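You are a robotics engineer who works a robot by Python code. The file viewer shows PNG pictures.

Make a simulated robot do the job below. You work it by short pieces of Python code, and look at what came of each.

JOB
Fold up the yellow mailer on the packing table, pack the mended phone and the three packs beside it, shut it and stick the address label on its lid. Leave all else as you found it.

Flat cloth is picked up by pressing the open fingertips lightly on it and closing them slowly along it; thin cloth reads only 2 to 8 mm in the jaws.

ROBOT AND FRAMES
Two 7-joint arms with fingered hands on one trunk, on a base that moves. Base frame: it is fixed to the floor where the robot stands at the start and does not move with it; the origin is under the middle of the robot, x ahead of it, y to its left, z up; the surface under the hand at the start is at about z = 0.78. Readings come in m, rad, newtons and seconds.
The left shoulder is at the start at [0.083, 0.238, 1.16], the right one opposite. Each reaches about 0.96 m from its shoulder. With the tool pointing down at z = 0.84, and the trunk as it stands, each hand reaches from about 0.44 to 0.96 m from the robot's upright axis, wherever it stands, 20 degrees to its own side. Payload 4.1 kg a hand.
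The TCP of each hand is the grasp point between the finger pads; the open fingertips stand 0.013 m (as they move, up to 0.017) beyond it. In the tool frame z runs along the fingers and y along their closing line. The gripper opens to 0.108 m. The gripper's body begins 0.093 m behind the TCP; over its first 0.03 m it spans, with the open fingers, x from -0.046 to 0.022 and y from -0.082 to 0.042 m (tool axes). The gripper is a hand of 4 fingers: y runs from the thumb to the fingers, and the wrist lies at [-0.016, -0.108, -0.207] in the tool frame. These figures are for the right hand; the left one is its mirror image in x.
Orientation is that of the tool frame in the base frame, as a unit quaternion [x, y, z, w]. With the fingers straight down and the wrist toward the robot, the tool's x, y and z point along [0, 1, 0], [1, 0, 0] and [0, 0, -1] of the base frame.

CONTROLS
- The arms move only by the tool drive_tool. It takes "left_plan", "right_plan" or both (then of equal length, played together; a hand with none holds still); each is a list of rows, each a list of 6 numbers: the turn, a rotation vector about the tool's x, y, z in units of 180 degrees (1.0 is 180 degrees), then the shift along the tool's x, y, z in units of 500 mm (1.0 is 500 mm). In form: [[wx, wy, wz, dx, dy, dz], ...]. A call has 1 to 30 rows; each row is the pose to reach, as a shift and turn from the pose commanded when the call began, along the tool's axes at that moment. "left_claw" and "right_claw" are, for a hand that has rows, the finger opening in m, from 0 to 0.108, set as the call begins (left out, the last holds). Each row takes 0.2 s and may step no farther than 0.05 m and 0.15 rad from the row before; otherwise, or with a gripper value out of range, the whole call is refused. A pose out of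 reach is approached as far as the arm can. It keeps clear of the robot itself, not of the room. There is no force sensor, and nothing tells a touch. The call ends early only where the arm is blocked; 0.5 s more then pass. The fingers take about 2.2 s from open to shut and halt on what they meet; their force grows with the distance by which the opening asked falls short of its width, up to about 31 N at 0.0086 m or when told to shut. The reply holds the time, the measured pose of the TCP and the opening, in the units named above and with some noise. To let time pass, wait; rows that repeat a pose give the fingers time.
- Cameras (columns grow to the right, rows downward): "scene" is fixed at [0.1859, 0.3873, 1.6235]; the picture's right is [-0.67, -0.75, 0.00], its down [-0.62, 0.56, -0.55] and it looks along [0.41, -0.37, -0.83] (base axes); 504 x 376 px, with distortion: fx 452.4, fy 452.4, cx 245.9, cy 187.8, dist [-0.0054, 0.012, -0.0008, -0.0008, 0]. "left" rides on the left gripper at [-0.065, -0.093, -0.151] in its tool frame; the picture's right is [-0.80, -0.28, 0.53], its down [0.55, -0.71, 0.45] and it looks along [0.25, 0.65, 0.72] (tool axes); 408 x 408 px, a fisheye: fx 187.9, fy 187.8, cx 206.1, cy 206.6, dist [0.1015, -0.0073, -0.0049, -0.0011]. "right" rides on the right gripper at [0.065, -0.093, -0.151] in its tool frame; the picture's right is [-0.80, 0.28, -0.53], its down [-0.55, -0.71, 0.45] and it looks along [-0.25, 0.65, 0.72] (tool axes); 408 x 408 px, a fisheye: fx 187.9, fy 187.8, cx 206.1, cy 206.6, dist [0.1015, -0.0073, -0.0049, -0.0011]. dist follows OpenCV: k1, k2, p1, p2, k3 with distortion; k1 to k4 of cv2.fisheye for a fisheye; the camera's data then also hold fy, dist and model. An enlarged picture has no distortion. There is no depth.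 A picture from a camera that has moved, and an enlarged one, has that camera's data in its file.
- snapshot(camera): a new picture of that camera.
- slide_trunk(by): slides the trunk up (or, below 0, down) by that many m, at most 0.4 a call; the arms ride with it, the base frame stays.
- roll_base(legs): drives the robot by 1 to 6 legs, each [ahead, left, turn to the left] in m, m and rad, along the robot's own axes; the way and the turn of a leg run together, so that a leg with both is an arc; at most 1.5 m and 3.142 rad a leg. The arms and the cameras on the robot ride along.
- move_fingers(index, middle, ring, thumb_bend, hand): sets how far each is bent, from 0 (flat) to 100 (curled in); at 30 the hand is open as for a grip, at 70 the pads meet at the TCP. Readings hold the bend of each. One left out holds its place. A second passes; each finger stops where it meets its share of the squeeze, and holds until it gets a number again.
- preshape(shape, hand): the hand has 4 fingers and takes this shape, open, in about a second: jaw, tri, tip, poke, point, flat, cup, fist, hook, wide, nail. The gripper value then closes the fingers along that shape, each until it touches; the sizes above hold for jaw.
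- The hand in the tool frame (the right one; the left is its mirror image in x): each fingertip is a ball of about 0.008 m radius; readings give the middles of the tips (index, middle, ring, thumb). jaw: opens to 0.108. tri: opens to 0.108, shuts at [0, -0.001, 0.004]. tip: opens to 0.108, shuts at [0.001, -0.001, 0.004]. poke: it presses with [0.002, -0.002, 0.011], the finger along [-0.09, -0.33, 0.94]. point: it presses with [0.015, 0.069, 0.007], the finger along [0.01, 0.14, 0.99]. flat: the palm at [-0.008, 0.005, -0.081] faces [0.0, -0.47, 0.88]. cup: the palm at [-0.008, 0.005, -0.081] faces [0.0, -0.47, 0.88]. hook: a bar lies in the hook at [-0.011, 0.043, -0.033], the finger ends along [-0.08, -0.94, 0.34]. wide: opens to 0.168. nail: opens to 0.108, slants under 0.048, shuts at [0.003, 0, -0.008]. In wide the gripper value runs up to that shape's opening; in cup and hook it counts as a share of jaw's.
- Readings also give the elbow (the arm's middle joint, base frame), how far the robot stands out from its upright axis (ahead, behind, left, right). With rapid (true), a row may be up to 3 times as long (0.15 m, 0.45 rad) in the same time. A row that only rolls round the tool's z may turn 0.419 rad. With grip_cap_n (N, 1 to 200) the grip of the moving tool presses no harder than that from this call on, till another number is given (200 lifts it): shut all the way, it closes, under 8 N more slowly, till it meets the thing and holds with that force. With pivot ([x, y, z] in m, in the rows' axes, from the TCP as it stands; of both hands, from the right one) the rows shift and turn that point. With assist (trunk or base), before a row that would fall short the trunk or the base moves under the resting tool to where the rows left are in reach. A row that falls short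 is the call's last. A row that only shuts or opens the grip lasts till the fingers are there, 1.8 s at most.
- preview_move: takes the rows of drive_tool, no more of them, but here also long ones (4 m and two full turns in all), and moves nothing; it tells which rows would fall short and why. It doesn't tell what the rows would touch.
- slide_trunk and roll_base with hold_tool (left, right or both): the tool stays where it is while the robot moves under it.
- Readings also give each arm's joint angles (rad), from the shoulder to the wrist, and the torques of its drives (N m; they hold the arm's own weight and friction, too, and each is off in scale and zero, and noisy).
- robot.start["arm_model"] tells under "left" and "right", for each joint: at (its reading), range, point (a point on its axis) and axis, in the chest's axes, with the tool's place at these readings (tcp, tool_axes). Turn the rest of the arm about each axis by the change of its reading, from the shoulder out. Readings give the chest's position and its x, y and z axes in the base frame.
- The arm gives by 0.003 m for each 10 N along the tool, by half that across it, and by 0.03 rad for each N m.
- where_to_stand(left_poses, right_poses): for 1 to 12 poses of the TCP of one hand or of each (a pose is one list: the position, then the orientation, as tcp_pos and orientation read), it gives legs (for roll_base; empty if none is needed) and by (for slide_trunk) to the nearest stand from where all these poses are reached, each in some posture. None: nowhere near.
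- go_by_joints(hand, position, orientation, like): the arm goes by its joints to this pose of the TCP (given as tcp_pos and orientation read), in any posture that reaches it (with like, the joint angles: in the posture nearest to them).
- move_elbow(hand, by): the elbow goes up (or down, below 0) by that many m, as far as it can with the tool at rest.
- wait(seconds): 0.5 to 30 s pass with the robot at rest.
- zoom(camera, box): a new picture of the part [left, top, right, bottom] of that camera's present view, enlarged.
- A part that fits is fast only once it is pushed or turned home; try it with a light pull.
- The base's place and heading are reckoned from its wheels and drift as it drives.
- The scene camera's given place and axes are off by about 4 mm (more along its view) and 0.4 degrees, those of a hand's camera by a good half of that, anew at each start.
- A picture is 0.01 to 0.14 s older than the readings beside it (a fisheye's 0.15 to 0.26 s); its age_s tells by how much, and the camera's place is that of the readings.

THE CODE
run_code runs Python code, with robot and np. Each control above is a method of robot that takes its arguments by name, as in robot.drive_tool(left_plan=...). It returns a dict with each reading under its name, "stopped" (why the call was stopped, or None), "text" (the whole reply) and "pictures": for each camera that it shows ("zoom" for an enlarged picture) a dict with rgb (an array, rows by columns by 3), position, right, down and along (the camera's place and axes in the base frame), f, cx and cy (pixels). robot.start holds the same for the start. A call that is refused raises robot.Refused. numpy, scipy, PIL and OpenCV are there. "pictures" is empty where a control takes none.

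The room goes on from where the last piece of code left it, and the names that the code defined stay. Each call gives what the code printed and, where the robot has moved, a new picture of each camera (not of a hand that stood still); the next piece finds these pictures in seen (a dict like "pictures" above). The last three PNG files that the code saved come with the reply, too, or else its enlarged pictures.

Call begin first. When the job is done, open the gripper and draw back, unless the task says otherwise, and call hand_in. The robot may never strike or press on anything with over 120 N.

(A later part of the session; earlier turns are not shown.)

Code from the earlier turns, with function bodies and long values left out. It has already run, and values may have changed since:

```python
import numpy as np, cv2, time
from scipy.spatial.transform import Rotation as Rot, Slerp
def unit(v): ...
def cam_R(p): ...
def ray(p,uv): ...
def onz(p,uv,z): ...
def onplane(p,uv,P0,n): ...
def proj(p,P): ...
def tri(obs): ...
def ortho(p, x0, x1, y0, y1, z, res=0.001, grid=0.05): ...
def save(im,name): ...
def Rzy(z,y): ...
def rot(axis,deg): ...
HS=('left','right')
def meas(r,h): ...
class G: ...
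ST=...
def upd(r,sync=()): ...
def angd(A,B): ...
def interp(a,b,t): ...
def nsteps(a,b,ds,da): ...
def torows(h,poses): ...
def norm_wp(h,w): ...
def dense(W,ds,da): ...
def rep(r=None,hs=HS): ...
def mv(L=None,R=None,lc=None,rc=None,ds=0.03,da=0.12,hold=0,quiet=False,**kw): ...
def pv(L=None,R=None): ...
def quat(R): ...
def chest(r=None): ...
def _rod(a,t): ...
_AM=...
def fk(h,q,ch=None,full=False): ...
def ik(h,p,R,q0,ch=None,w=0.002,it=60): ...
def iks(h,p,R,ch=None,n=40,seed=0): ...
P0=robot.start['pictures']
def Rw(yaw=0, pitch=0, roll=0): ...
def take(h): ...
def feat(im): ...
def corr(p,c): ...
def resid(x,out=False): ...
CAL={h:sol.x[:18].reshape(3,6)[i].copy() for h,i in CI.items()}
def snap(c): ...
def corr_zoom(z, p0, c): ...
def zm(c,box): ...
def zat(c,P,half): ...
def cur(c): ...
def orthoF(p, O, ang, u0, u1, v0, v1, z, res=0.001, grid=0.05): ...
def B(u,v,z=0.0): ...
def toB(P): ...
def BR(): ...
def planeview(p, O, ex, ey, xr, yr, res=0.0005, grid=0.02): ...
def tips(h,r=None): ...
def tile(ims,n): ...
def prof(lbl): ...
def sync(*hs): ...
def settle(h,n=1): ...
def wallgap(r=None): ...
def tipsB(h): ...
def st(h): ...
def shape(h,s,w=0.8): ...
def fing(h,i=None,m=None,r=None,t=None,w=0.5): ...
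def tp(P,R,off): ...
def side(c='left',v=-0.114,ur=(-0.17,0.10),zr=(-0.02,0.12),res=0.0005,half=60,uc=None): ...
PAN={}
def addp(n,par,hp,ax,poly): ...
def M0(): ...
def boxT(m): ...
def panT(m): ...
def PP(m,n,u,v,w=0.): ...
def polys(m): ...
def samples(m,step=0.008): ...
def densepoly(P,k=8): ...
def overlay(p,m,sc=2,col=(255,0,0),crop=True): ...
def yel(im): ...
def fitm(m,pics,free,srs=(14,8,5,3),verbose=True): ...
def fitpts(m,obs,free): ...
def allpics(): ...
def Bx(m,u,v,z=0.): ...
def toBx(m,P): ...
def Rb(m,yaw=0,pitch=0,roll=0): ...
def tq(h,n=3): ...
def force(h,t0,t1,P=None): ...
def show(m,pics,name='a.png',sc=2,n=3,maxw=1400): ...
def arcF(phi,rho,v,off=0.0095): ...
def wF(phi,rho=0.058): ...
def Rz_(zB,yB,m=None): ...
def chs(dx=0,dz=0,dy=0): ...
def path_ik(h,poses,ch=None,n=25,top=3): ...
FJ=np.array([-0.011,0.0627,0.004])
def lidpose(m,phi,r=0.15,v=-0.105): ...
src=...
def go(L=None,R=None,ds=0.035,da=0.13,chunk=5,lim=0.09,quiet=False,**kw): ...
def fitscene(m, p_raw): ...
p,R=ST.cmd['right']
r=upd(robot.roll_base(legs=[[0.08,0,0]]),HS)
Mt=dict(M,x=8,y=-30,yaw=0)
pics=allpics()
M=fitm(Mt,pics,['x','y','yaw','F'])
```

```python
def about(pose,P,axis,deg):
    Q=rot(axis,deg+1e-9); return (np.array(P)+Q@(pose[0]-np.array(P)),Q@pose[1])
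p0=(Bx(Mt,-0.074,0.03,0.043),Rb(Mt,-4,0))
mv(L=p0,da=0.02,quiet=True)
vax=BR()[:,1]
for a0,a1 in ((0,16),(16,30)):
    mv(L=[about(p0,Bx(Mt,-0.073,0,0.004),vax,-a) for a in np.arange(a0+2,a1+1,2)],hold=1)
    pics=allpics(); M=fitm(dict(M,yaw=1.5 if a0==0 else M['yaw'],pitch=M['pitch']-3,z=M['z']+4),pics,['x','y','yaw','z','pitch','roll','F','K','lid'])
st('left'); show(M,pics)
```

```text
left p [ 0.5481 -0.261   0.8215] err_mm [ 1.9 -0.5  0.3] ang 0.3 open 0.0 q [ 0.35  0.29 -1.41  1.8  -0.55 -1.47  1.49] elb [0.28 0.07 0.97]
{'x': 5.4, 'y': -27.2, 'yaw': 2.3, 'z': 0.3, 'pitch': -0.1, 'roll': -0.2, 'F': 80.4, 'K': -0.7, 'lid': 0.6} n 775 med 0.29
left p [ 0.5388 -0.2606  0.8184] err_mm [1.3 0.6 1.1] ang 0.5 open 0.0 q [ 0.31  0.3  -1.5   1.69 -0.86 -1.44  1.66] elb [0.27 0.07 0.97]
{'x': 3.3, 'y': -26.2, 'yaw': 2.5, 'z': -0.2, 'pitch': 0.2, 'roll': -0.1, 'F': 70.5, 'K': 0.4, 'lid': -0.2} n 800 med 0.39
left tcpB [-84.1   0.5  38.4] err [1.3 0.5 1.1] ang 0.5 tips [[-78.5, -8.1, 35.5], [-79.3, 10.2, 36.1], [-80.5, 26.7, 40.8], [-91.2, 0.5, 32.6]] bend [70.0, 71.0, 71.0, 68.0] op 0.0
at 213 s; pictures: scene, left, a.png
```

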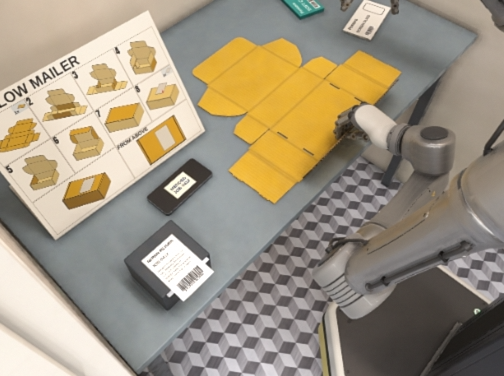

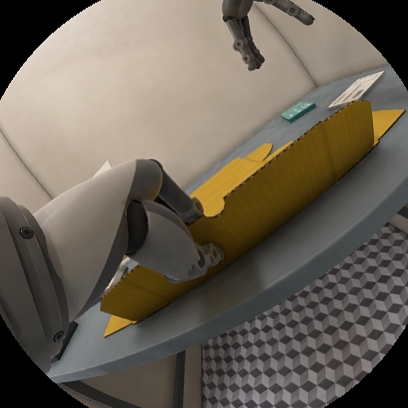

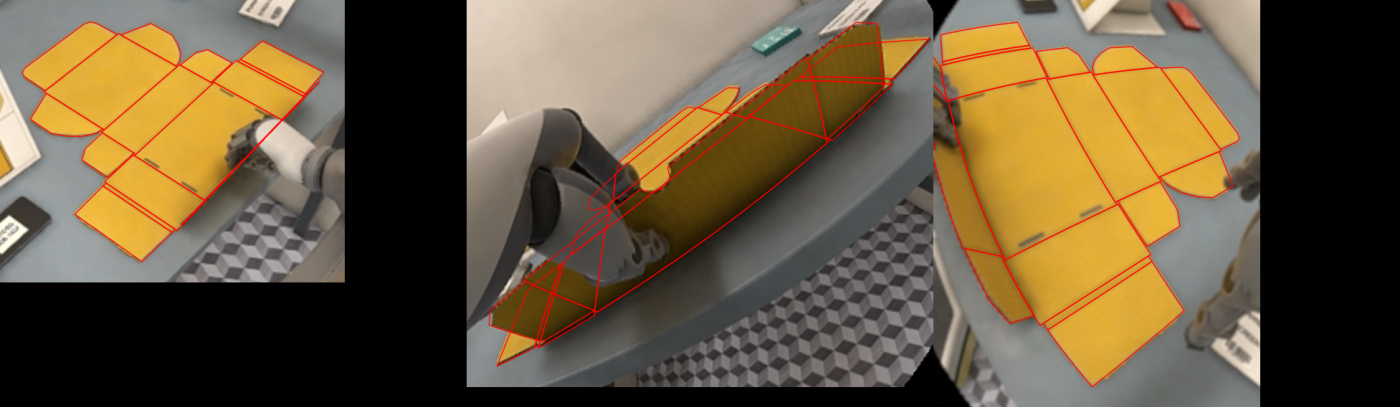

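```python
p1=ST.cmd['left']; t0=tq('left')
mv(L=(p1[0]+[0,0,0.05],p1[1]),ds=0.008,hold=1); print(force('left',t0,tq('left')))
pics=allpics(); M=fitm(dict(M,pitch=7,z=40,F=75,SL=-3,SR=-3),pics,['x','y','yaw','z','pitch','roll','F','K','lid','SL','SR']); show(M,pics)
print(toB(PP(M,'dR',0.24,-0.173)),toB(PP(M,'eKR',0.12,-0.184)),toB(PP(M,'tuck',0.364,0)))
```

```text
left p [ 0.5395 -0.261   0.8673] err_mm [2.  0.2 0. ] ang 0.6 open 0.0 q [ 0.34  0.3  -1.48  1.83 -0.82 -1.52  1.54] elb [0.28 0.08 0.98]
[ 0.2  0.3 -2. ]
{'x': 3.2, 'y': -26.6, 'yaw': 2.6, 'z': 35.1, 'pitch': 5.5, 'roll': -0.2, 'F': 66.3, 'K': 0.6, 'lid': -1.2, 'SL': 1.7, 'SR': 1.8} n 760 med 0.33
[ 0.2497 -0.1887  0.0144] [ 0.1309 -0.2051  0.0266] [ 0.365  -0.0104  0.0006]
at 218 s; pictures: scene, left, a.png
```

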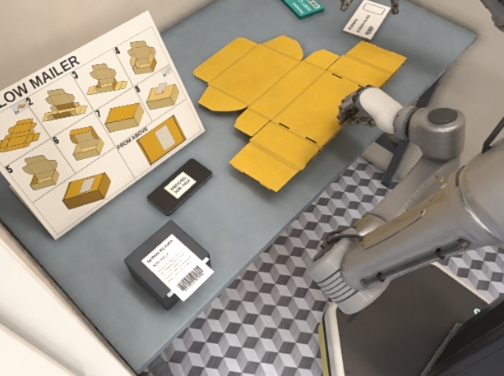

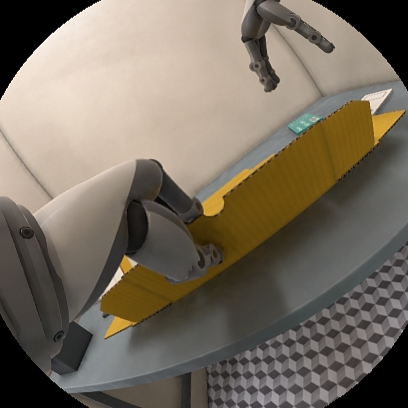

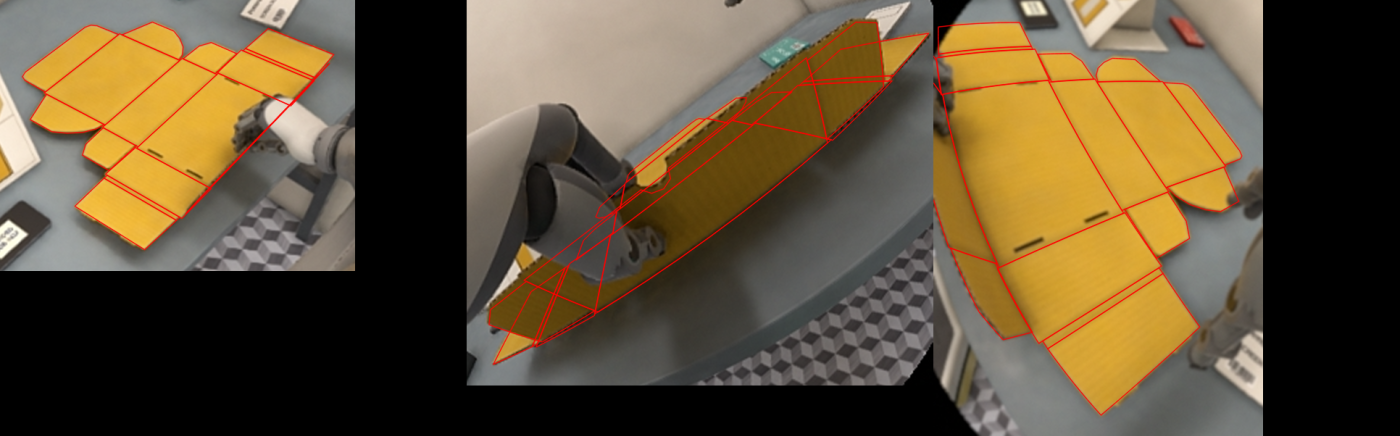

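```python
src=r'''
_FB=[0,15,30,45,59,70,85,100]
_FP=np.array([[.071,-.054,.090,-.038,.105,-.026],[.064,-.047,.078,-.023,.085,-.008],[.051,-.040,.058,-.014,.061,.004],[.050,-.039,.050,-.012,.041,.004],[.044,-.038,.035,-.010,.023,.004],[.030,-.038,.019,-.011,.008,.004],[.022,-.040,-.002,-.028,-.016,-.026],[.018,-.042,-.006,-.044,-.010,-.060]])
_TB=[0,30,45,59,70,85,100]
_TP=np.array([[-.048,-.056,-.073,-.026,-.0825,-.0096],[-.046,-.054,-.059,-.019,-.061,.003],[-.044,-.054,-.048,-.018,-.041,.003],[-.042,-.053,-.036,-.017,-.0236,.002],[-.028,-.052,-.014,-.018,-.008,.003],[-.02,-.053,.005,-.025,.020,-.011],[-.016,-.054,.018,-.033,.039,-.037]])
def handsph(h,bend):
    S=[]
    def seg(n,a,b,ra,rb,k=4):
        for t in np.linspace(0,1,k): S.append((n,np.array(a)*(1-t)+np.array(b)*t,ra*(1-t)+rb*t))
    for n,x,b,ex in (('i',.009,bend[0],0),('m',-.0105,bend[1],1),('r',-.029,bend[2],0)):
        q=[np.interp(b,_FB,_FP[:,j]) for j in range(6)]; e=ex*np.interp(b,[0,15,30],[1,.6,0]); e=np.array([0,.010,.005])*e
        mc=np.array([x*1.15,.036,-.083]); pip=np.array([x,q[0],q[1]])+e+[0,.004*ex,0]; dip=np.array([x,q[2],q[3]])+e; tip=np.array([x,q[4],q[5]])+e
        if n=='r' and 25<b<75: tip[2]-=.004; dip[2]-=.003
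        seg(n+'P',mc,pip,.010,.0095); seg(n+'M',pip,dip,.0095,.009,3); seg(n+'T',dip,tip,.009,.008,3)
    q=[np.interp(bend[3],_TB,_TP[:,j]) for j in range(6)]; x=np.interp(bend[3],[0,30,70,100],[-.0096,-.007,.001,.012])
    seg('tB',[.005,-.025,-.098],[x*.7,q[0],q[1]],.017,.014); seg('tM',[x*.7,q[0],q[1]],[x,q[2],q[3]],.013,.010); seg('tT',[x,q[2],q[3]],[x,q[4],q[5]],.010,.0085,3)
    for x in (.005,-.014,-.033): seg('palm',[x,.025,-.089],[x*.6-.006,-.05,-.125],.016,.02,5)
    seg('fore',[-.016,-.055,-.137],[-.016,-.108,-.207],.036,.058,4); S.append(('cam',np.array([.068,-.098,-.157]),.022))
    P=np.array([s[1] for s in S]); 
    if h=='left': P[:,0]*=-1
    return [s[0] for s in S],P,np.array([s[2] for s in S])
def dpoly(Q,pl):
    # Q in panel coordinates
    a=pl[:,:2]; b=np.roll(a,-1,0); d=b-a; w=Q[:,None,:2]-a[None]
    t=np.clip((w*d).sum(2)/(d*d).sum(1),0,1); e=np.linalg.norm(w-t[...,None]*d,axis=2).min(1)
    ins=np.array([cv2.pointPolygonTest(a.astype(np.float32),(float(q[0]),float(q[1])),False)>0 for q in Q])
    return np.hypot(np.where(ins,0,e),Q[:,2])
def clear(h,pose,bend,m,thr=0.006,pr=True,lbl=''):
    n,P,r=handsph(h,bend); W=P@pose[1].T+pose[0]; T=panT(m); out={}
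    for k,p in PAN.items():
        d=dpoly((W-T[k][1])@T[k][0],p['poly'])-r-0.0015
        for i in np.where(d<thr)[0]:
            key=k+':'+n[i]; out[key]=min(out.get(key,99),round(float(d[i])*1000))
    d=W[:,2]-0.78-r
    for i in np.where((d<thr)&(toB(W)[:,0]+r>-0.126))[0]:
        key='table:'+n[i]; out[key]=min(out.get(key,99),round(float(d[i])*1000))
    if pr: print(lbl,out)
    return out
def handhand(pl,bl,pr_,br):
    n1,P1,r1=handsph('left',bl); n2,P2,r2=handsph('right',br)
    d=np.linalg.norm((P1@pl[1].T+pl[0])[:,None]-(P2@pr_[1].T+pr_[0])[None],axis=2)-r1[:,None]-r2[None]; i,j=np.unravel_index(d.argmin(),d.shape); return n1[i],n2[j],round(d.min()*1000)
'''
open('h10.py','w').write(src); exec(src)
Mf=dict(M0(),x=3,y=-26.6,yaw=2.5,F=88)
def lidpose(m,phi,r=0.165,v=-0.100,lb=0):
    # fingertip under the lid; lb: expected extra bend of the lid crease
    mm=dict(m,K=phi,lid=lb); P=PP(mm,'lid',0.073+r,v,-0.0105)
    f=phi+lb
    a=np.radians(np.interp(f,[0,45,90,150],[10,0,-10,-5])); e=np.radians(np.interp(f,[0,45,90,150],[10,5,10,20]))
    zz=np.array([np.sin(a)*np.cos(e),np.cos(a)*np.cos(e),-np.sin(e)])
    g=np.radians(np.interp(f,[0,90,150],[0,80,140])); yy=np.array([np.sin(g),0,-np.cos(g)])
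    return tp(P,Rz_(zz,yy,m),FJ)
LH=np.array([0.010,0.0918,-0.0046])
hold=tp(Bx(Mf,-0.012,0.135,0.011),Rb(Mf,-90,12),LH)
for phi,lb in ((5,0),(30,5),(60,10),(90,10),(110,10),(129,0),(129,20)):
    mm=dict(Mf,K=phi,lid=lb); pr_=lidpose(Mf,phi,lb=lb); clear('right',pr_,[30,30,30,30],mm,lbl='R%d'%phi); clear('left',hold,[20,14,22,100],mm,lbl='   L')
for dz in (0,-0.06,-0.1):
    print(dz); r_=path_ik('right',[lidpose(Mf,p,lb=p/8) for p in range(2,131,8)],chs(0,dz),top=2)
```

```text
R5 {'lid:iM': 2, 'lid:iT': -3, 'lid:mM': 0, 'lid:mT': -4, 'lid:rM': 0, 'lid:rT': -5, 'dR:iP': -2, 'dR:iM': -8, 'dR:iT': -8, 'dR:mP': -6, 'dR:mM': -10, 'dR:mT': -8, 'dR:rP': -2, 'dR:rM': -9, 'dR:rT': -9, 'table:iM': 6, 'table:iT': 1, 'table:mM': 4, 'table:mT': -1, 'table:rM': 3, 'table:rT': -1}
   L {'SL:iT': -4, 'SL:mT': 1, 'SL:rT': -6, 'table:iT': -1, 'table:mT': 5, 'table:rT': -3}
R30 {'lid:iM': 1, 'lid:iT': -2, 'lid:mM': 1, 'lid:mT': -3, 'lid:rM': 3, 'lid:rT': -3, 'dR:iP': -6, 'dR:iM': -10, 'dR:iT': -5, 'dR:mP': -9, 'dR:mM': -10, 'dR:mT': -7, 'dR:rP': -4, 'dR:rM': -8, 'dR:rT': -8}
   L {'SL:iT': -4, 'SL:mT': 1, 'SL:rT': -6, 'table:iT': -1, 'table:mT': 5, 'table:rT': -3}
R60 {'lid:iM': 1, 'lid:iT': 0, 'lid:mM': 2, 'lid:mT': -2, 'lid:rT': -3, 'dR:iP': -10, 'dR:iM': -7, 'dR:iT': -1, 'dR:mP': -10, 'dR:mM': -6, 'dR:mT': -4, 'dR:rP': -9, 'dR:rM': -9, 'dR:rT': -6}
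   L {'SL:iT': -4, 'SL:mT': 1, 'SL:rT': -6, 'table:iT': -1, 'table:mT': 5, 'table:rT': -3}
R90 {'lid:iM': 4, 'lid:iT': 3, 'lid:mM': 4, 'lid:mT': -1, 'lid:rT': -3, 'dR:iP': -2, 'dR:iM': 0, 'dR:iT': 2, 'dR:mP': -7, 'dR:mM': -1, 'dR:mT': -1, 'dR:rP': -9, 'dR:rM': -7, 'dR:rT': -4}
   L {'SL:iT': -4, 'SL:mT': 1, 'SL:rT': -6, 'table:iT': -1, 'table:mT': 5, 'table:rT': -3}
R110 {'lid:iM': 5, 'lid:iT': 3, 'lid:mM': 5, 'lid:mT': -1, 'lid:rT': -3, 'dR:iP': 1, 'dR:iM': 2, 'dR:iT': 3, 'dR:mP': -3, 'dR:mM': 0, 'dR:mT': 0, 'dR:rP': -6, 'dR:rM': -4, 'dR:rT': -3, 'dR:palm': 6}
   L {'SL:iT': -4, 'SL:mT': 1, 'SL:rT': -6, 'table:iT': -1, 'table:mT': 5, 'table:rT': -3}
R129 {'lid:iM': 5, 'lid:iT': 3, 'lid:mM': 5, 'lid:mT': -1, 'lid:rT': -3, 'dR:iP': 3, 'dR:iM': 4, 'dR:iT': 3, 'dR:mP': -1, 'dR:mM': 0, 'dR:mT': 0, 'dR:rP': -4, 'dR:rM': -3, 'dR:rT': -3}
   L {'SL:iT': -4, 'SL:mT': 1, 'SL:rT': -6, 'table:iT': -1, 'table:mT': 5, 'table:rT': -3}
R129 {'lid:iT': 3, 'lid:mT': 0, 'lid:rT': -2, 'dR:iM': 5, 'dR:iT': 4, 'dR:mP': 5, 'dR:mM': 2, 'dR:mT': 1, 'dR:rP': 0, 'dR:rM': 0, 'dR:rT': -2}
   L {'SL:iT': -4, 'SL:mT': 1, 'SL:rT': -6, 'table:iT': -1, 'table:mT': 5, 'table:rT': -3}
0
 none
-0.06
 mg 0.56 [ 0.9   0.34 -0.29  0.68  1.29 -1.34  1.69] [-0.08  0.31  0.2   1.73  2.01 -1.4  -0.69] elb v [-0.38 -0.27] z 0.12
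 mg 0.43 [ 0.91  0.26 -0.    0.64  1.03 -1.43  1.63] [-0.05  0.15  0.36  1.75  1.86 -1.58 -0.63] elb v [-0.3  -0.24] z 0.11
-0.1
 mg 0.47 [ 0.86  0.39 -0.28  0.88  1.28 -1.4   1.83] [-0.09  0.33  0.21  1.85  2.   -1.37 -0.58] elb v [-0.39 -0.29] z 0.08
 mg 0.42 [ 0.86  0.25  0.04  0.84  0.98 -1.54  1.74] [-0.05  0.12  0.4   1.87  1.85 -1.59 -0.5 ] elb v [-0.29 -0.25] z 0.07
at 218 s; pictures: none, as the robot has not moved
```

```python
r=upd(robot.slide_trunk(by=-0.08,hold_tool='both')); print(r['stopped']); rep(); print(wallgap())
p1=ST.cmd['left']; mv(L=(p1[0]+[0.005,0,0.04],p1[1]),ds=0.008,hold=1)
ps_=lidpose(Mf,0); pre=(ps_[0]+BR()@[-0.02,-0.125,0.10],ps_[1])
q,e=ik('right',*pre,[0.86,0.3,-0.1,0.9,1.1,-1.45,1.8]); print(q,e,toB(fk('right',q,full=True)[2][3]))
r=upd(robot.go_by_joints(hand='right',position=list(map(float,pre[0])),orientation=quat(pre[1]),like=list(map(float,q))),['right']); print(r['stopped']); rep(); print(wallgap())
pics=allpics(); M=fitm(dict(M,pitch=11,z=70),pics,['x','y','yaw','z','pitch','roll','F','K','lid']); show(M,pics)
print(toB(PP(M,'dR',0.24,-0.173)),toB(PP(M,'dR',0.27,-0.173)),toB(PP(M,'eKR',0.12,-0.184)),toB(PP(M,'tuck',0.364,0)))
```

```text
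None
left p [ 0.5401 -0.2612  0.867 ] err_mm [ 2.6 -0.  -0.3] ang 0.6 open 0.0 q [ 0.39  0.28 -1.44  2.04 -0.76 -1.67  1.35] elb [0.3  0.06 0.9 ]
right p [ 0.7042 -0.5003  0.9508] err_mm [-0.4 -1.6 -0.3] ang 0.0 open 0.1056 q [ 0.35  0.51 -0.05  2.15  0.74 -1.7   0.02] elb [ 0.37 -0.65  0.94]
{'left': 0.26, 'right': 0.15}
left p [ 0.5451 -0.2619  0.9071] err_mm [ 2.6 -0.7 -0.2] ang 0.5 open 0.0 q [ 0.42  0.24 -1.4   2.12 -0.73 -1.74  1.26] elb [0.31 0.05 0.91]
[ 0.8413  0.5056  0.0004  0.9683  1.2056 -1.7124  1.8189] 4.9540778348981564e-05 [-0.1378 -0.3404  0.278 ]
None
left p [ 0.5452 -0.2617  0.907 ] err_mm [ 2.7 -0.5 -0.3] ang 0.5 open 0.0 q [ 0.42  0.25 -1.4   2.12 -0.73 -1.74  1.26] elb [0.31 0.05 0.9 ]
right p [ 0.8795 -0.4675  0.9327] err_mm [0. 0. 0.] ang 0.0 open 0.1056 q [ 0.83  0.49  0.04  1.    1.18 -1.74  1.83] elb [ 0.51 -0.6   1.05]
{'left': 0.273, 'right': 0.19}
{'x': 4.6, 'y': -25.5, 'yaw': 1.1, 'z': 70.1, 'pitch': 11.6, 'roll': 0.0, 'F': 64.3, 'K': 1.6, 'lid': -1.1} n 663 med 0.52
[ 0.2436 -0.1938  0.0264] [ 0.273  -0.1932  0.0206] [ 0.126  -0.2071  0.049 ] [ 0.3618 -0.0185  0.0025]
at 225 s; pictures: scene, right, left, a.png
```

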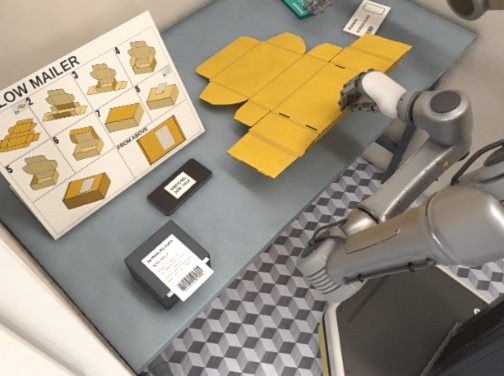

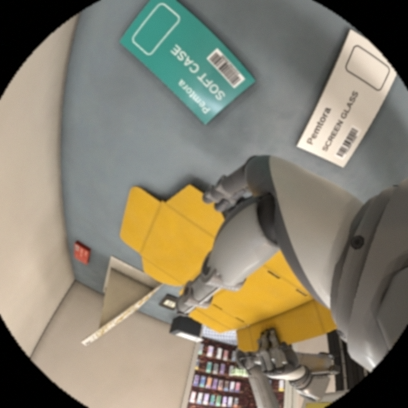

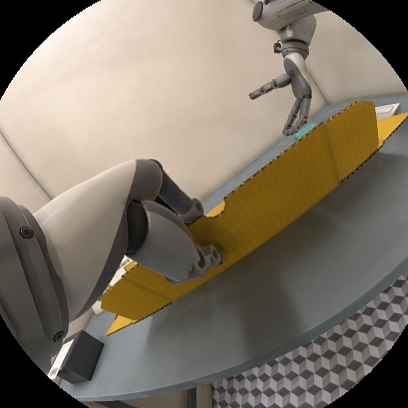

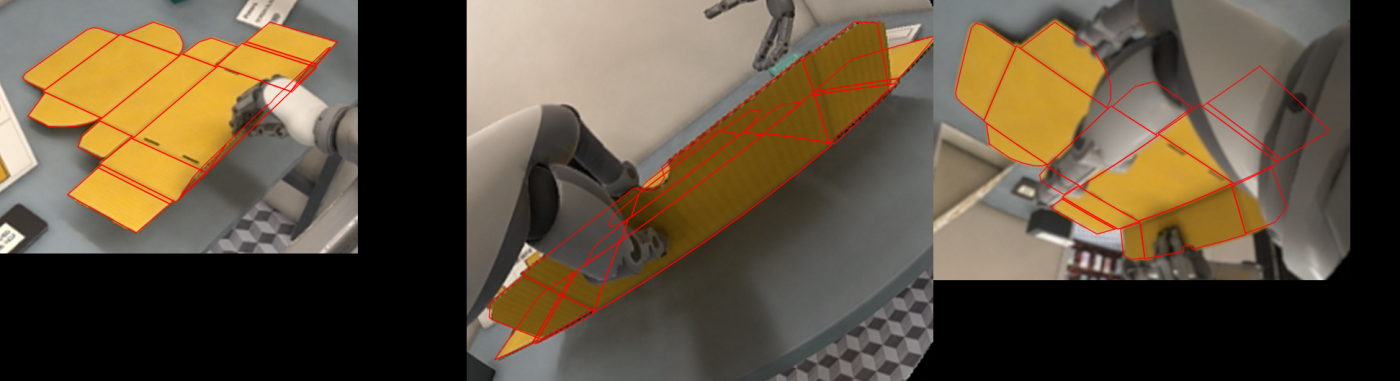

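```python
Mf=dict(M0(),x=4,y=-25.5,yaw=1.2,F=88)
ps_=lidpose(Mf,0); ps_=(ps_[0]+[0,0,0.0125+0.0087],ps_[1]); zz=ps_[1][:,2].copy(); zz[2]=0; zz=unit(zz)
mv(R=(ps_[0]-zz*0.10+[0,0,0.03],ps_[1])); settle('right')
mv(R=(ps_[0]-zz*0.10,ps_[1]),ds=0.015); st('right')
mv(R=(ps_[0]-zz*0.055,ps_[1]),ds=0.01); st('right')
z=zat('right',tips('right')[0],60); save(z['rgb'],'a.png')
```

```text
right p [ 0.8816 -0.4492  0.8849] err_mm [ 0.9 -2.5 -0. ] ang 0.4 open 0.1056 q [ 0.82  0.44  0.01  0.92  1.14 -1.64  1.77] elb [ 0.51 -0.59  1.04]
right p [ 0.8789 -0.4457  0.856 ] err_mm [-1.8  1.   1.1] ang 0.6 open 0.1056 q [ 0.8   0.42  0.    0.88  1.13 -1.58  1.73] elb [ 0.51 -0.58  1.03]
right tcpB [ 239. -213.   76.] err [-1.7  1.1  1.1] ang 0.6 tips [[247.7, -220.8, 15.3], [227.5, -217.4, 14.1], [210.6, -219.4, 14.6], [233.7, -199.5, 135.4]] bend [30.0, 30.0, 30.0, 31.0] op 0.1056
right p [ 0.883  -0.4001  0.8555] err_mm [-0.7  1.7  0.6] ang 0.6 open 0.1056 q [ 0.8   0.38 -0.05  0.91  1.12 -1.54  1.79] elb [ 0.51 -0.56  1.03]
right tcpB [ 247.  -167.9   75.5] err [-0.6  1.8  0.6] ang 0.6 tips [[255.7, -175.9, 14.9], [235.5, -172.5, 13.6], [218.5, -174.5, 14.1], [241.7, -154.2, 134.9]] bend [30.0, 30.0, 30.0, 31.0] op 0.1056
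at 230 s; pictures: scene, right, a.png
```

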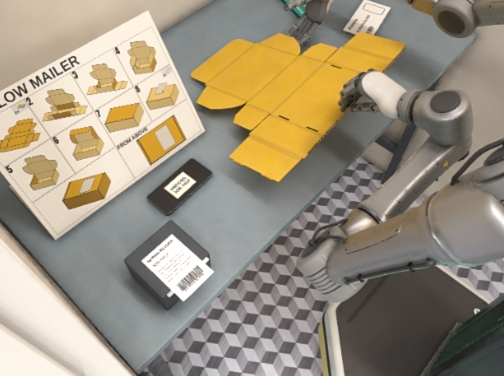

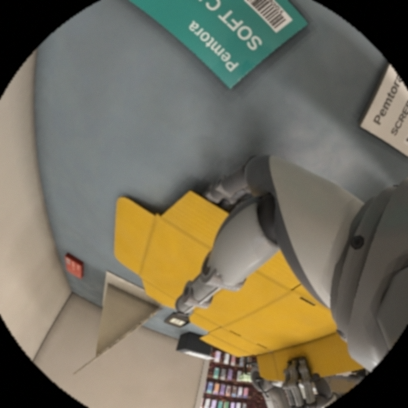

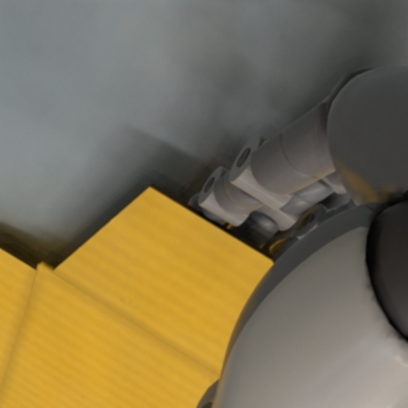

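```python
mv(R=(ps_[0]+[0,0,0.012],ps_[1]),ds=0.008); st('right')
pe=(Bx(Mt,-0.076,0.03,0.042),Rb(Mt,-2,8))
mv(L=pe,ds=0.008,da=0.04); mv(lc=0.05,hold=2); st('left')
mv(L=(pe[0]+[0,0,0.09],Rb(Mt,-2,0)),ds=0.02)
pics=allpics(); M=fitm(dict(M,x=8,pitch=-6,z=8,F=88,K=0),pics,['x','y','yaw','z','pitch','roll','F','K','lid','dR']); show(M,pics)
```

```text
right p [ 0.8859 -0.3464  0.8686] err_mm [-1.6  0.5  1.7] ang 0.6 open 0.1043 q [ 0.82  0.31 -0.07  0.96  1.08 -1.52  1.88] elb [ 0.51 -0.53  1.03]
right tcpB [ 254.4 -114.7   88.6] err [-1.5  0.7  1.7] ang 0.6 tips [[262.0, -122.9, 28.4], [243.0, -119.3, 26.7], [226.0, -121.2, 27.2], [249.2, -101.0, 148.0]] bend [31.0, 30.0, 30.0, 31.0] op 0.1043
left p [ 0.558  -0.2595  0.8218] err_mm [ 3.2  0.2 -0.2] ang 0.5 open 0.0 q [ 0.37  0.22 -1.23  2.01 -0.35 -1.7   1.24] elb [0.3  0.04 0.89]
left p [ 0.5582 -0.2604  0.8228] err_mm [ 3.4 -0.7  0.8] ang 0.5 open 0.0501 q [ 0.37  0.21 -1.23  2.01 -0.35 -1.7   1.24] elb [0.3  0.04 0.89]
left tcpB [-64.7  -1.   42.8] err [ 3.3 -1.   0.8] ang 0.5 tips [[-32.2, -10.8, 43.0], [-31.5, 7.4, 43.7], [-31.4, 24.5, 48.0], [-97.5, 3.4, 35.2]] bend [51.0, 51.0, 52.0, 51.0] op 0.0501
left p [ 0.5577 -0.2601  0.9128] err_mm [ 2.9 -0.4  0.8] ang 0.5 open 0.0504 q [ 0.48  0.09 -1.05  2.16 -0.14 -2.02  1.09] elb [ 0.34 -0.    0.91]
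{'x': 13.4, 'y': -15.8, 'yaw': 8.3, 'z': 10.7, 'pitch': -7.1, 'roll': -1.3, 'F': 76.7, 'K': 3.3, 'lid': -2.0, 'dR': 3.0} n 739 med 0.5
at 239 s; pictures: scene, right, left, a.png
```

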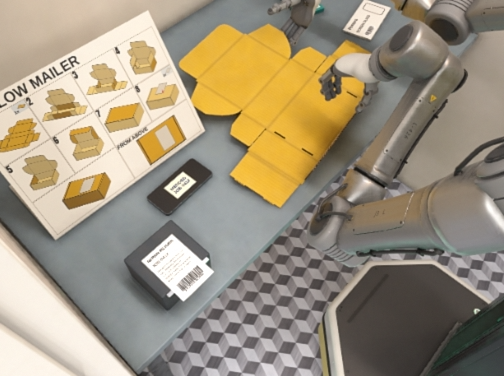

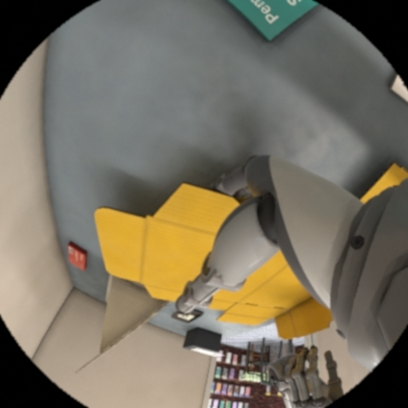

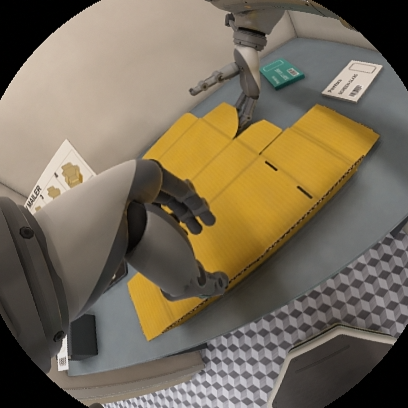

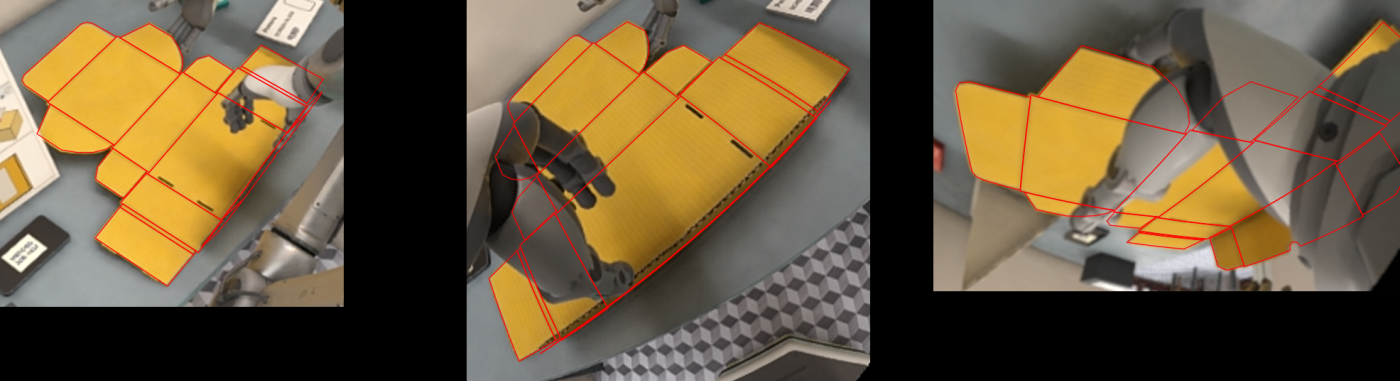

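```python
Mf=dict(M0(),x=M['x'],y=M['y'],yaw=M['yaw'],F=80)
go(L=[(Bx(Mf,-0.05,0.10,0.15),Rb(Mf,-30,0)),(Bx(Mf,-0.022,0.215,0.10),Rb(Mf,-90,12))])
fing('left',20,17,23,100,w=1); print(ST.last['left_fingertips']); LH=np.array(ST.last['left_fingertips'][1])
hold=tp(Bx(Mf,-0.012,0.135,0.011),Rb(Mf,-90,12),LH)
mv(L=(hold[0]+[0,0,0.025],hold[1])); settle('left'); t0=tq('left'); st('left')
mv(L=(hold[0]+[0,0,-0.005],hold[1]),ds=0.006,hold=1); st('left'); print(force('left',t0,tq('left',1),tips('left')[1]))
pics=allpics(); M=fitm(dict(M,pitch=0,z=0,roll=0,K=12),pics,['x','y','yaw','z','pitch','roll','F','K','lid','dR']); show(M,pics)
```

```text
left p [ 0.5695 -0.0665  0.88  ] err_mm [ 2.7 -2.3  0. ] ang 0.3 open 0.0504 q [ 0.26  0.74 -0.38  2.2   1.34 -1.26 -0.57] elb [0.25 0.24 0.97]
wallgap {'left': 0.084, 'right': 0.254}
[[-0.0103, 0.0781, -0.0032], [0.011, 0.0868, -0.0013], [0.0288, 0.0732, -0.0035], [-0.0119, 0.0393, -0.0352]]
left p [ 0.5699 -0.0621  0.7964] err_mm [ 5.1 -2.1 -0.3] ang 0.3 open 0.0355 q [ 0.2   0.69 -0.46  2.05  1.29 -1.16 -0.75] elb [0.23 0.22 0.95]
left tcpB [-41.3 198.8  17.6] err [-0.2  0.6  0.9] ang 0.5 tips [[-40.7, 122.4, 37.3], [-18.3, 116.6, 37.1], [-2.6, 132.7, 36.2], [-49.4, 167.5, 61.4]] bend [19.0, 17.0, 23.0, 100.0] op 0.0357
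left p [ 0.5633 -0.0579  0.7705] err_mm [-1.5  2.1  3.8] ang 0.8 open 0.0359 q [ 0.16  0.67 -0.45  1.99  1.3  -1.14 -0.84] elb [0.23 0.22 0.95]
left tcpB [-42.3 200.3  -9.5] err [-1.3  2.2  3.8] ang 0.8 tips [[-41.8, 122.9, 12.1], [-21.5, 119.3, 10.6], [-3.6, 133.6, 10.3], [-49.3, 168.5, 34.2]] bend [18.0, 17.0, 23.0, 100.0] op 0.0359
[-0.3  2.9  6.4]
{'x': 9.5, 'y': -9.0, 'yaw': 9.4, 'z': 1.6, 'pitch': -0.7, 'roll': -1.5, 'F': 78.7, 'K': 7.0, 'lid': 2.0, 'dR': 12.7} n 672 med 0.41
at 253 s; pictures: scene, left, a.png
```

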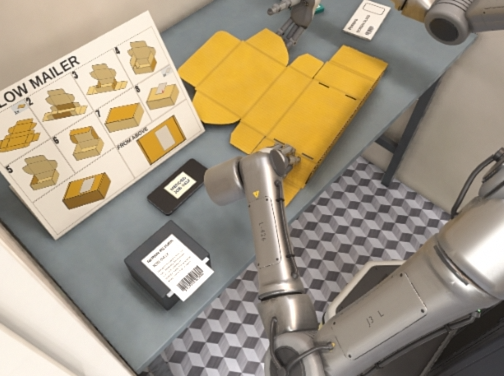

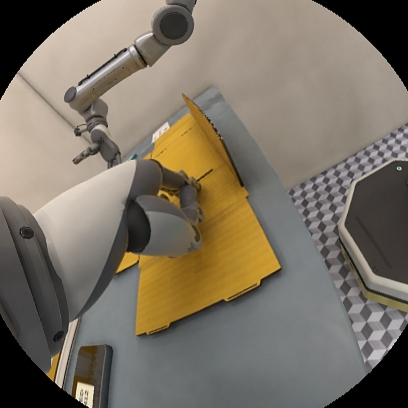

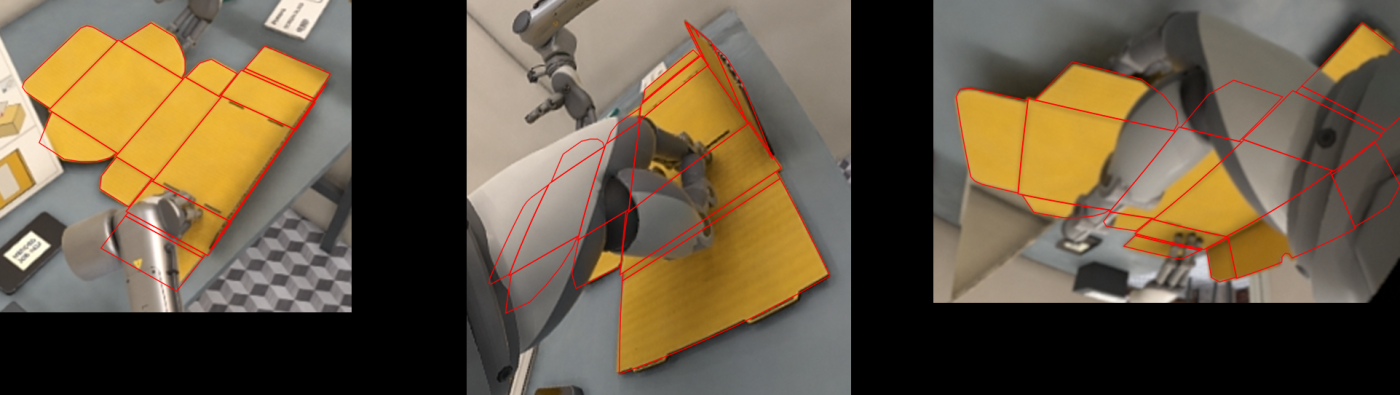

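```python
mv(L=(hold[0]+[0,0,-0.009],hold[1]),ds=0.006,hold=1,quiet=True); st('left'); print(force('left',t0,tq('left',1),tips('left')[1]))
Mf=dict(M0(),x=M['x'],y=M['y'],yaw=M['yaw'],F=80)
def lidpose(m,phi,r=0.155,v=-0.105,lb=0):
    mm=dict(m,K=phi,lid=lb); P=PP(mm,'lid',0.073+r,v,-0.0105); f=phi+lb
    a=np.radians(np.interp(f,[0,45,90,150],[3,-3,-12,-8])); e=np.radians(np.interp(f,[0,20,45,90,150],[8,0,0,5,18]))
    zz=np.array([np.sin(a)*np.cos(e),np.cos(a)*np.cos(e),-np.sin(e)])
    g=np.radians(np.interp(f,[0,90,150],[0,80,140])); yy=np.array([np.sin(g),0,-np.cos(g)])
    return tp(P,Rz_(zz,yy,m),FJ)
w=[lidpose(Mf,p,lb=p/8,v=np.interp(p,[14,35],[-0.135,-0.105])) for p in range(16,51,4)]
pv(R=w[::2]+w[-1:])
mv(R=w,ds=0.012); st('right'); st('left')
pics=allpics(); M=fitm(dict(M,K=48,lid=8),pics,['x','y','yaw','F','K','lid','dR']); show(M,pics)
```

```text
left tcpB [-41.6 200.4 -12.9] err [-0.6  2.2  4.4] ang 1.4 tips [[-40.6, 124.9, 9.1], [-18.7, 119.5, 7.8], [-2.2, 132.8, 10.7], [-49.7, 169.2, 30.9]] bend [19.0, 17.0, 22.0, 100.0] op 0.0357
[-0.4  5.4  9.4]
every row is in reach
right fingertips at the last pose, as now bent (base frame): [[0.838, -0.314, 0.915], [0.832, -0.318, 0.898], [0.822, -0.325, 0.885], [0.747, -0.346, 0.983]]
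right p [ 0.7945 -0.3323  0.9461] err_mm [-1.6  3.  -0.1] ang 0.6 open 0.1056 q [ 0.55  0.3   0.07  1.45  1.33 -1.48  1.15] elb [ 0.43 -0.56  0.96]
right tcpB [164.6 -92.8 166.1] err [-1.4  3.2 -0.1] ang 0.6 tips [[214.1, -77.1, 130.4], [201.0, -80.3, 116.1], [191.6, -87.6, 103.9], [115.8, -101.8, 201.8]] bend [29.0, 30.0, 30.0, 31.0] op 0.1056
left tcpB [-41.7 198.6 -10.7] err [-0.6  0.4  6.6] ang 1.8 tips [[-39.2, 125.7, 8.8], [-19.0, 117.2, 9.1], [-1.9, 132.2, 7.4], [-50.4, 168.6, 33.7]] bend [22.0, 17.0, 23.0, 100.0] op 0.0345
{'x': 10.3, 'y': -8.4, 'yaw': 10.2, 'F': 78.1, 'K': 42.6, 'lid': 8.9, 'dR': 23.1} n 610 med 0.6
at 259 s; pictures: scene, right, a.png
```

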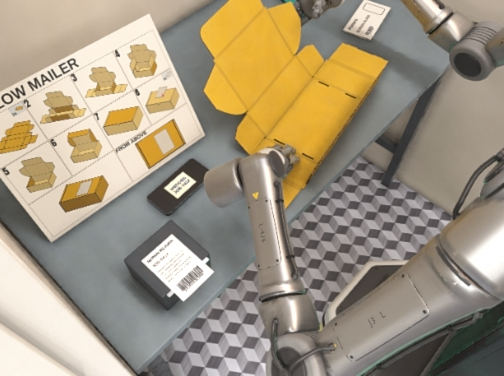

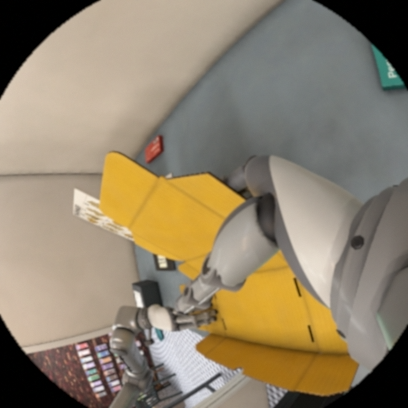

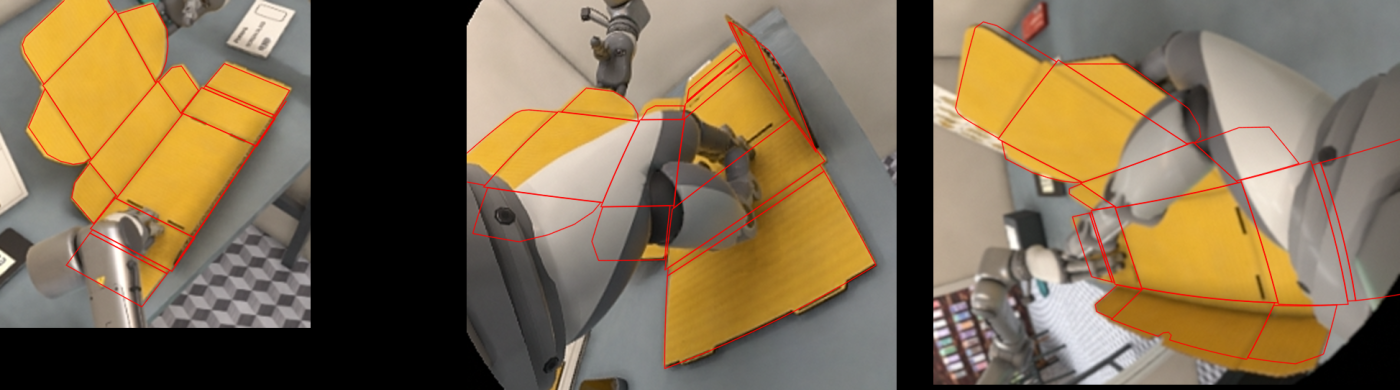

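```python
M=fitm(dict(M,roll=-6,SL=6,z=10),pics,['x','y','yaw','z','pitch','roll','SL','F','K','lid','dR']); 
a0=P0['scene']['rgb']; a1=pics[0]['rgb']
save(cv2.resize(np.dstack([a0[...,1],a1[...,1],a1[...,1]])[0:260,0:300],None,fx=3,fy=3,interpolation=cv2.INTER_CUBIC),'b.png')
show(M,pics)
```

```text
{'x': 8.1, 'y': -8.2, 'yaw': 9.7, 'z': 8.0, 'pitch': 0.5, 'roll': -3.3, 'SL': 2.8, 'F': 78.0, 'K': 43.3, 'lid': 8.0, 'dR': 16.4} n 720 med 0.47
at 259 s; pictures: b.png, a.png
```

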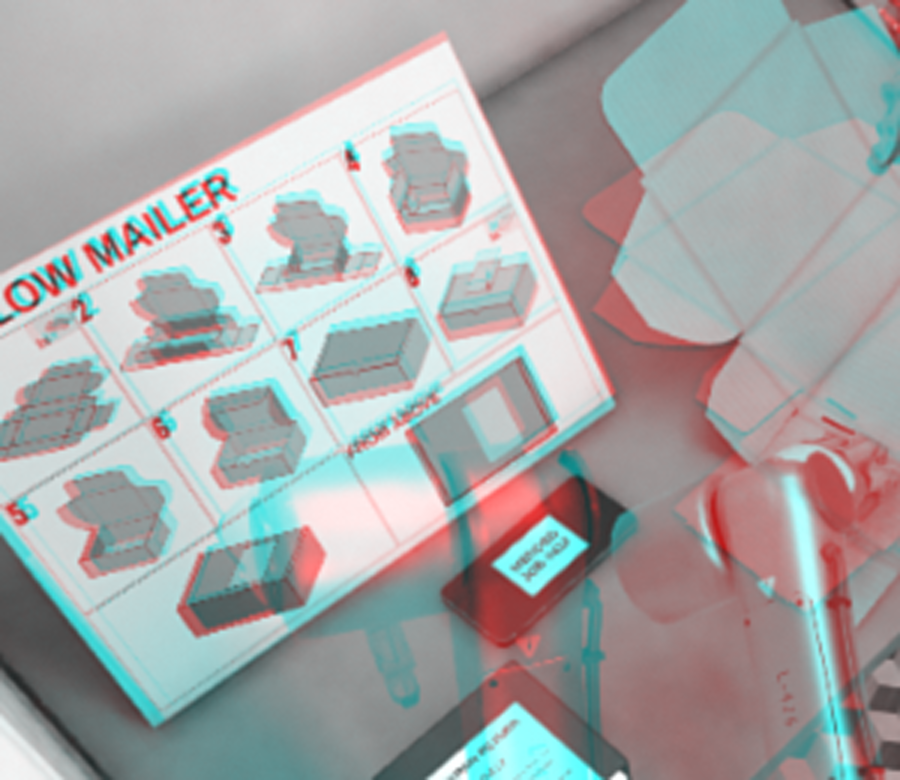

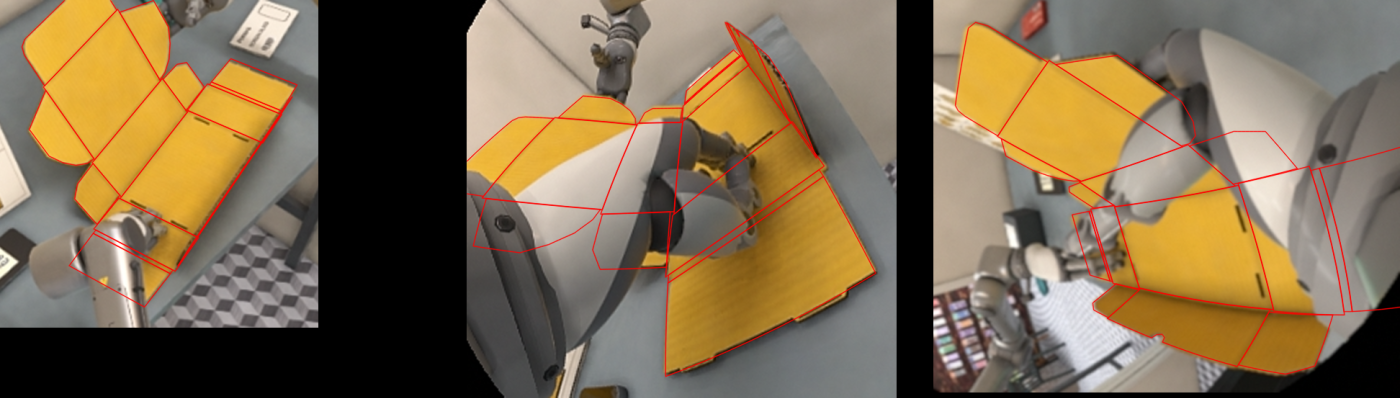

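```python
Mf.update(x=M['x'],y=M['y'],yaw=M['yaw'])
w=[lidpose(Mf,p,lb=8,r=0.15) for p in range(54,99,4)]
pv(R=w[::2]+w[-1:])
mv(R=w,ds=0.012); st('right'); st('left'); print(wallgap())
pics=allpics(); M=fitm(dict(M,K=93,lid=10,roll=0,z=0,SL=0,dR=10),pics,['x','y','yaw','z','pitch','roll','SL','F','K','lid','dR']); show(M,pics)
```

```text
every row is in reach
right fingertips at the last pose, as now bent (base frame): [[0.704, -0.345, 0.951], [0.707, -0.347, 0.932], [0.711, -0.353, 0.915], [0.597, -0.402, 0.926]]
right p [ 0.6495 -0.378   0.94  ] err_mm [-3.   1.9  2.2] ang 0.7 open 0.1051 q [ 0.19  0.24  0.24  1.79  1.65 -1.47  0.31] elb [ 0.3  -0.58  0.89]
right tcpB [  16.2 -125.9  160. ] err [-2.8  2.1  2.2] ang 0.7 tips [[74.3, -99.7, 172.9], [72.6, -102.6, 153.8], [77.8, -107.4, 138.0], [-40.2, -146.2, 148.0]] bend [28.0, 30.0, 30.0, 31.0] op 0.1051
left tcpB [-41.4 198.4 -11.8] err [-0.4  0.2  5.5] ang 1.7 tips [[-41.6, 122.8, 9.6], [-20.1, 116.7, 10.4], [1.4, 132.5, 9.8], [-50.4, 168.2, 32.5]] bend [20.0, 17.0, 23.0, 100.0] op 0.0356
{'left': 0.101, 'right': 0.231}
{'x': 24.2, 'y': -19.6, 'yaw': 10.4, 'z': -27.0, 'pitch': -24.2, 'roll': 0.1, 'SL': 3.1, 'F': 91.7, 'K': 64.7, 'lid': 20.5, 'dR': 24.2} n 107 med 0.56
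at 263 s; pictures: scene, right, a.png
```

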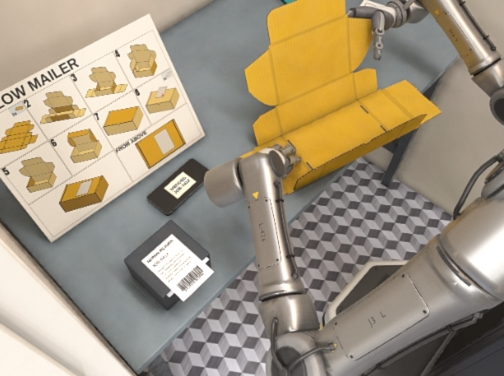

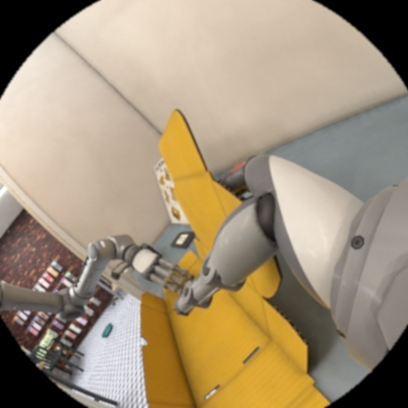

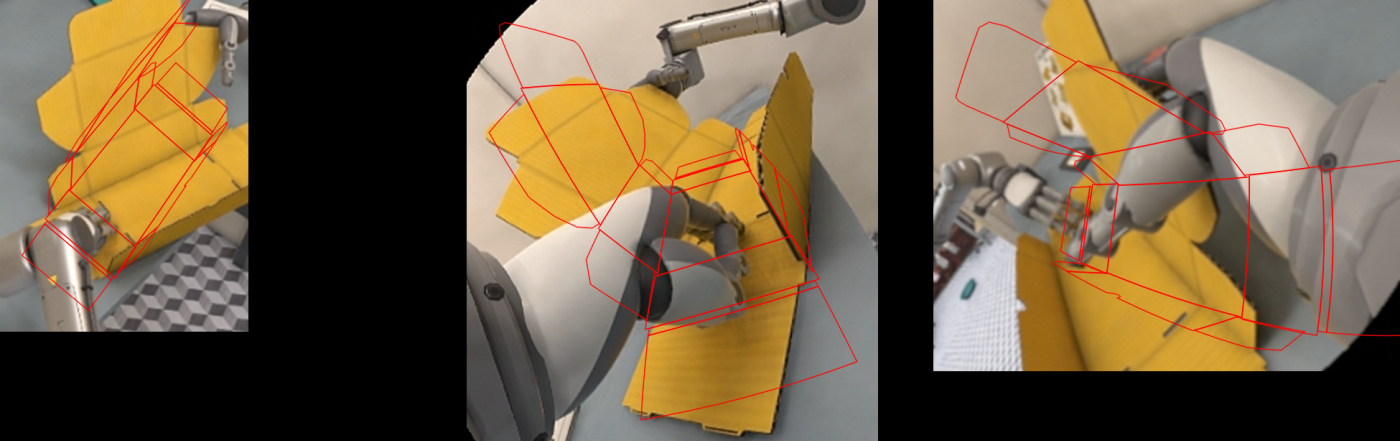

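```python
s_,l_,r_=pics
obs=[(s_,(441,112),('eFR',-.134,-.184)),(s_,(375,69),('eKR',.134,-.184)),(s_,(253,125),('eKL',.134,.184)),(s_,(246,55),('dL',.265,.173)),(s_,(271,45),('lid',.294,.107)),(s_,(268,12),('tuck',.359,.097)),(s_,(278,105),('lid',.150,.107)),(s_,(352,72),('lid',.150,-.107)),(s_,(281,135),('base',.073,.114)),(s_,(358,98),('base',.073,-.114))]
M=fitpts(dict(M,x=-70,y=10,yaw=-25,z=5,pitch=0,roll=0,SL=0,F=78,K=65,lid=10,dR=20),obs[1:],['x','y','yaw','K','lid'])
M=fitm(M,pics,['x','y','yaw','z','pitch','roll','SL','F','K','lid','dR'],srs=(25,18,12,8,5,3)); show(M,pics)
```

```text
{'x': -65.5, 'y': 0.5, 'yaw': -17.1, 'K': 62.6, 'lid': 4.7} [ 2.4 -1.4 -1.3 -3.5 -1.1 10.5 -1.8 -2.7  0.4 -2.1  0.8 -2.   0.4 -0.1  1.2 -1.4 -0.4  1.9]
{'x': -65.6, 'y': -1.9, 'yaw': -15.8, 'z': -2.8, 'pitch': -0.3, 'roll': 0.3, 'SL': 0.7, 'F': 81.1, 'K': 58.0, 'lid': 10.5, 'dR': 6.0} n 730 med 0.44
at 263 s; pictures: a.png
```

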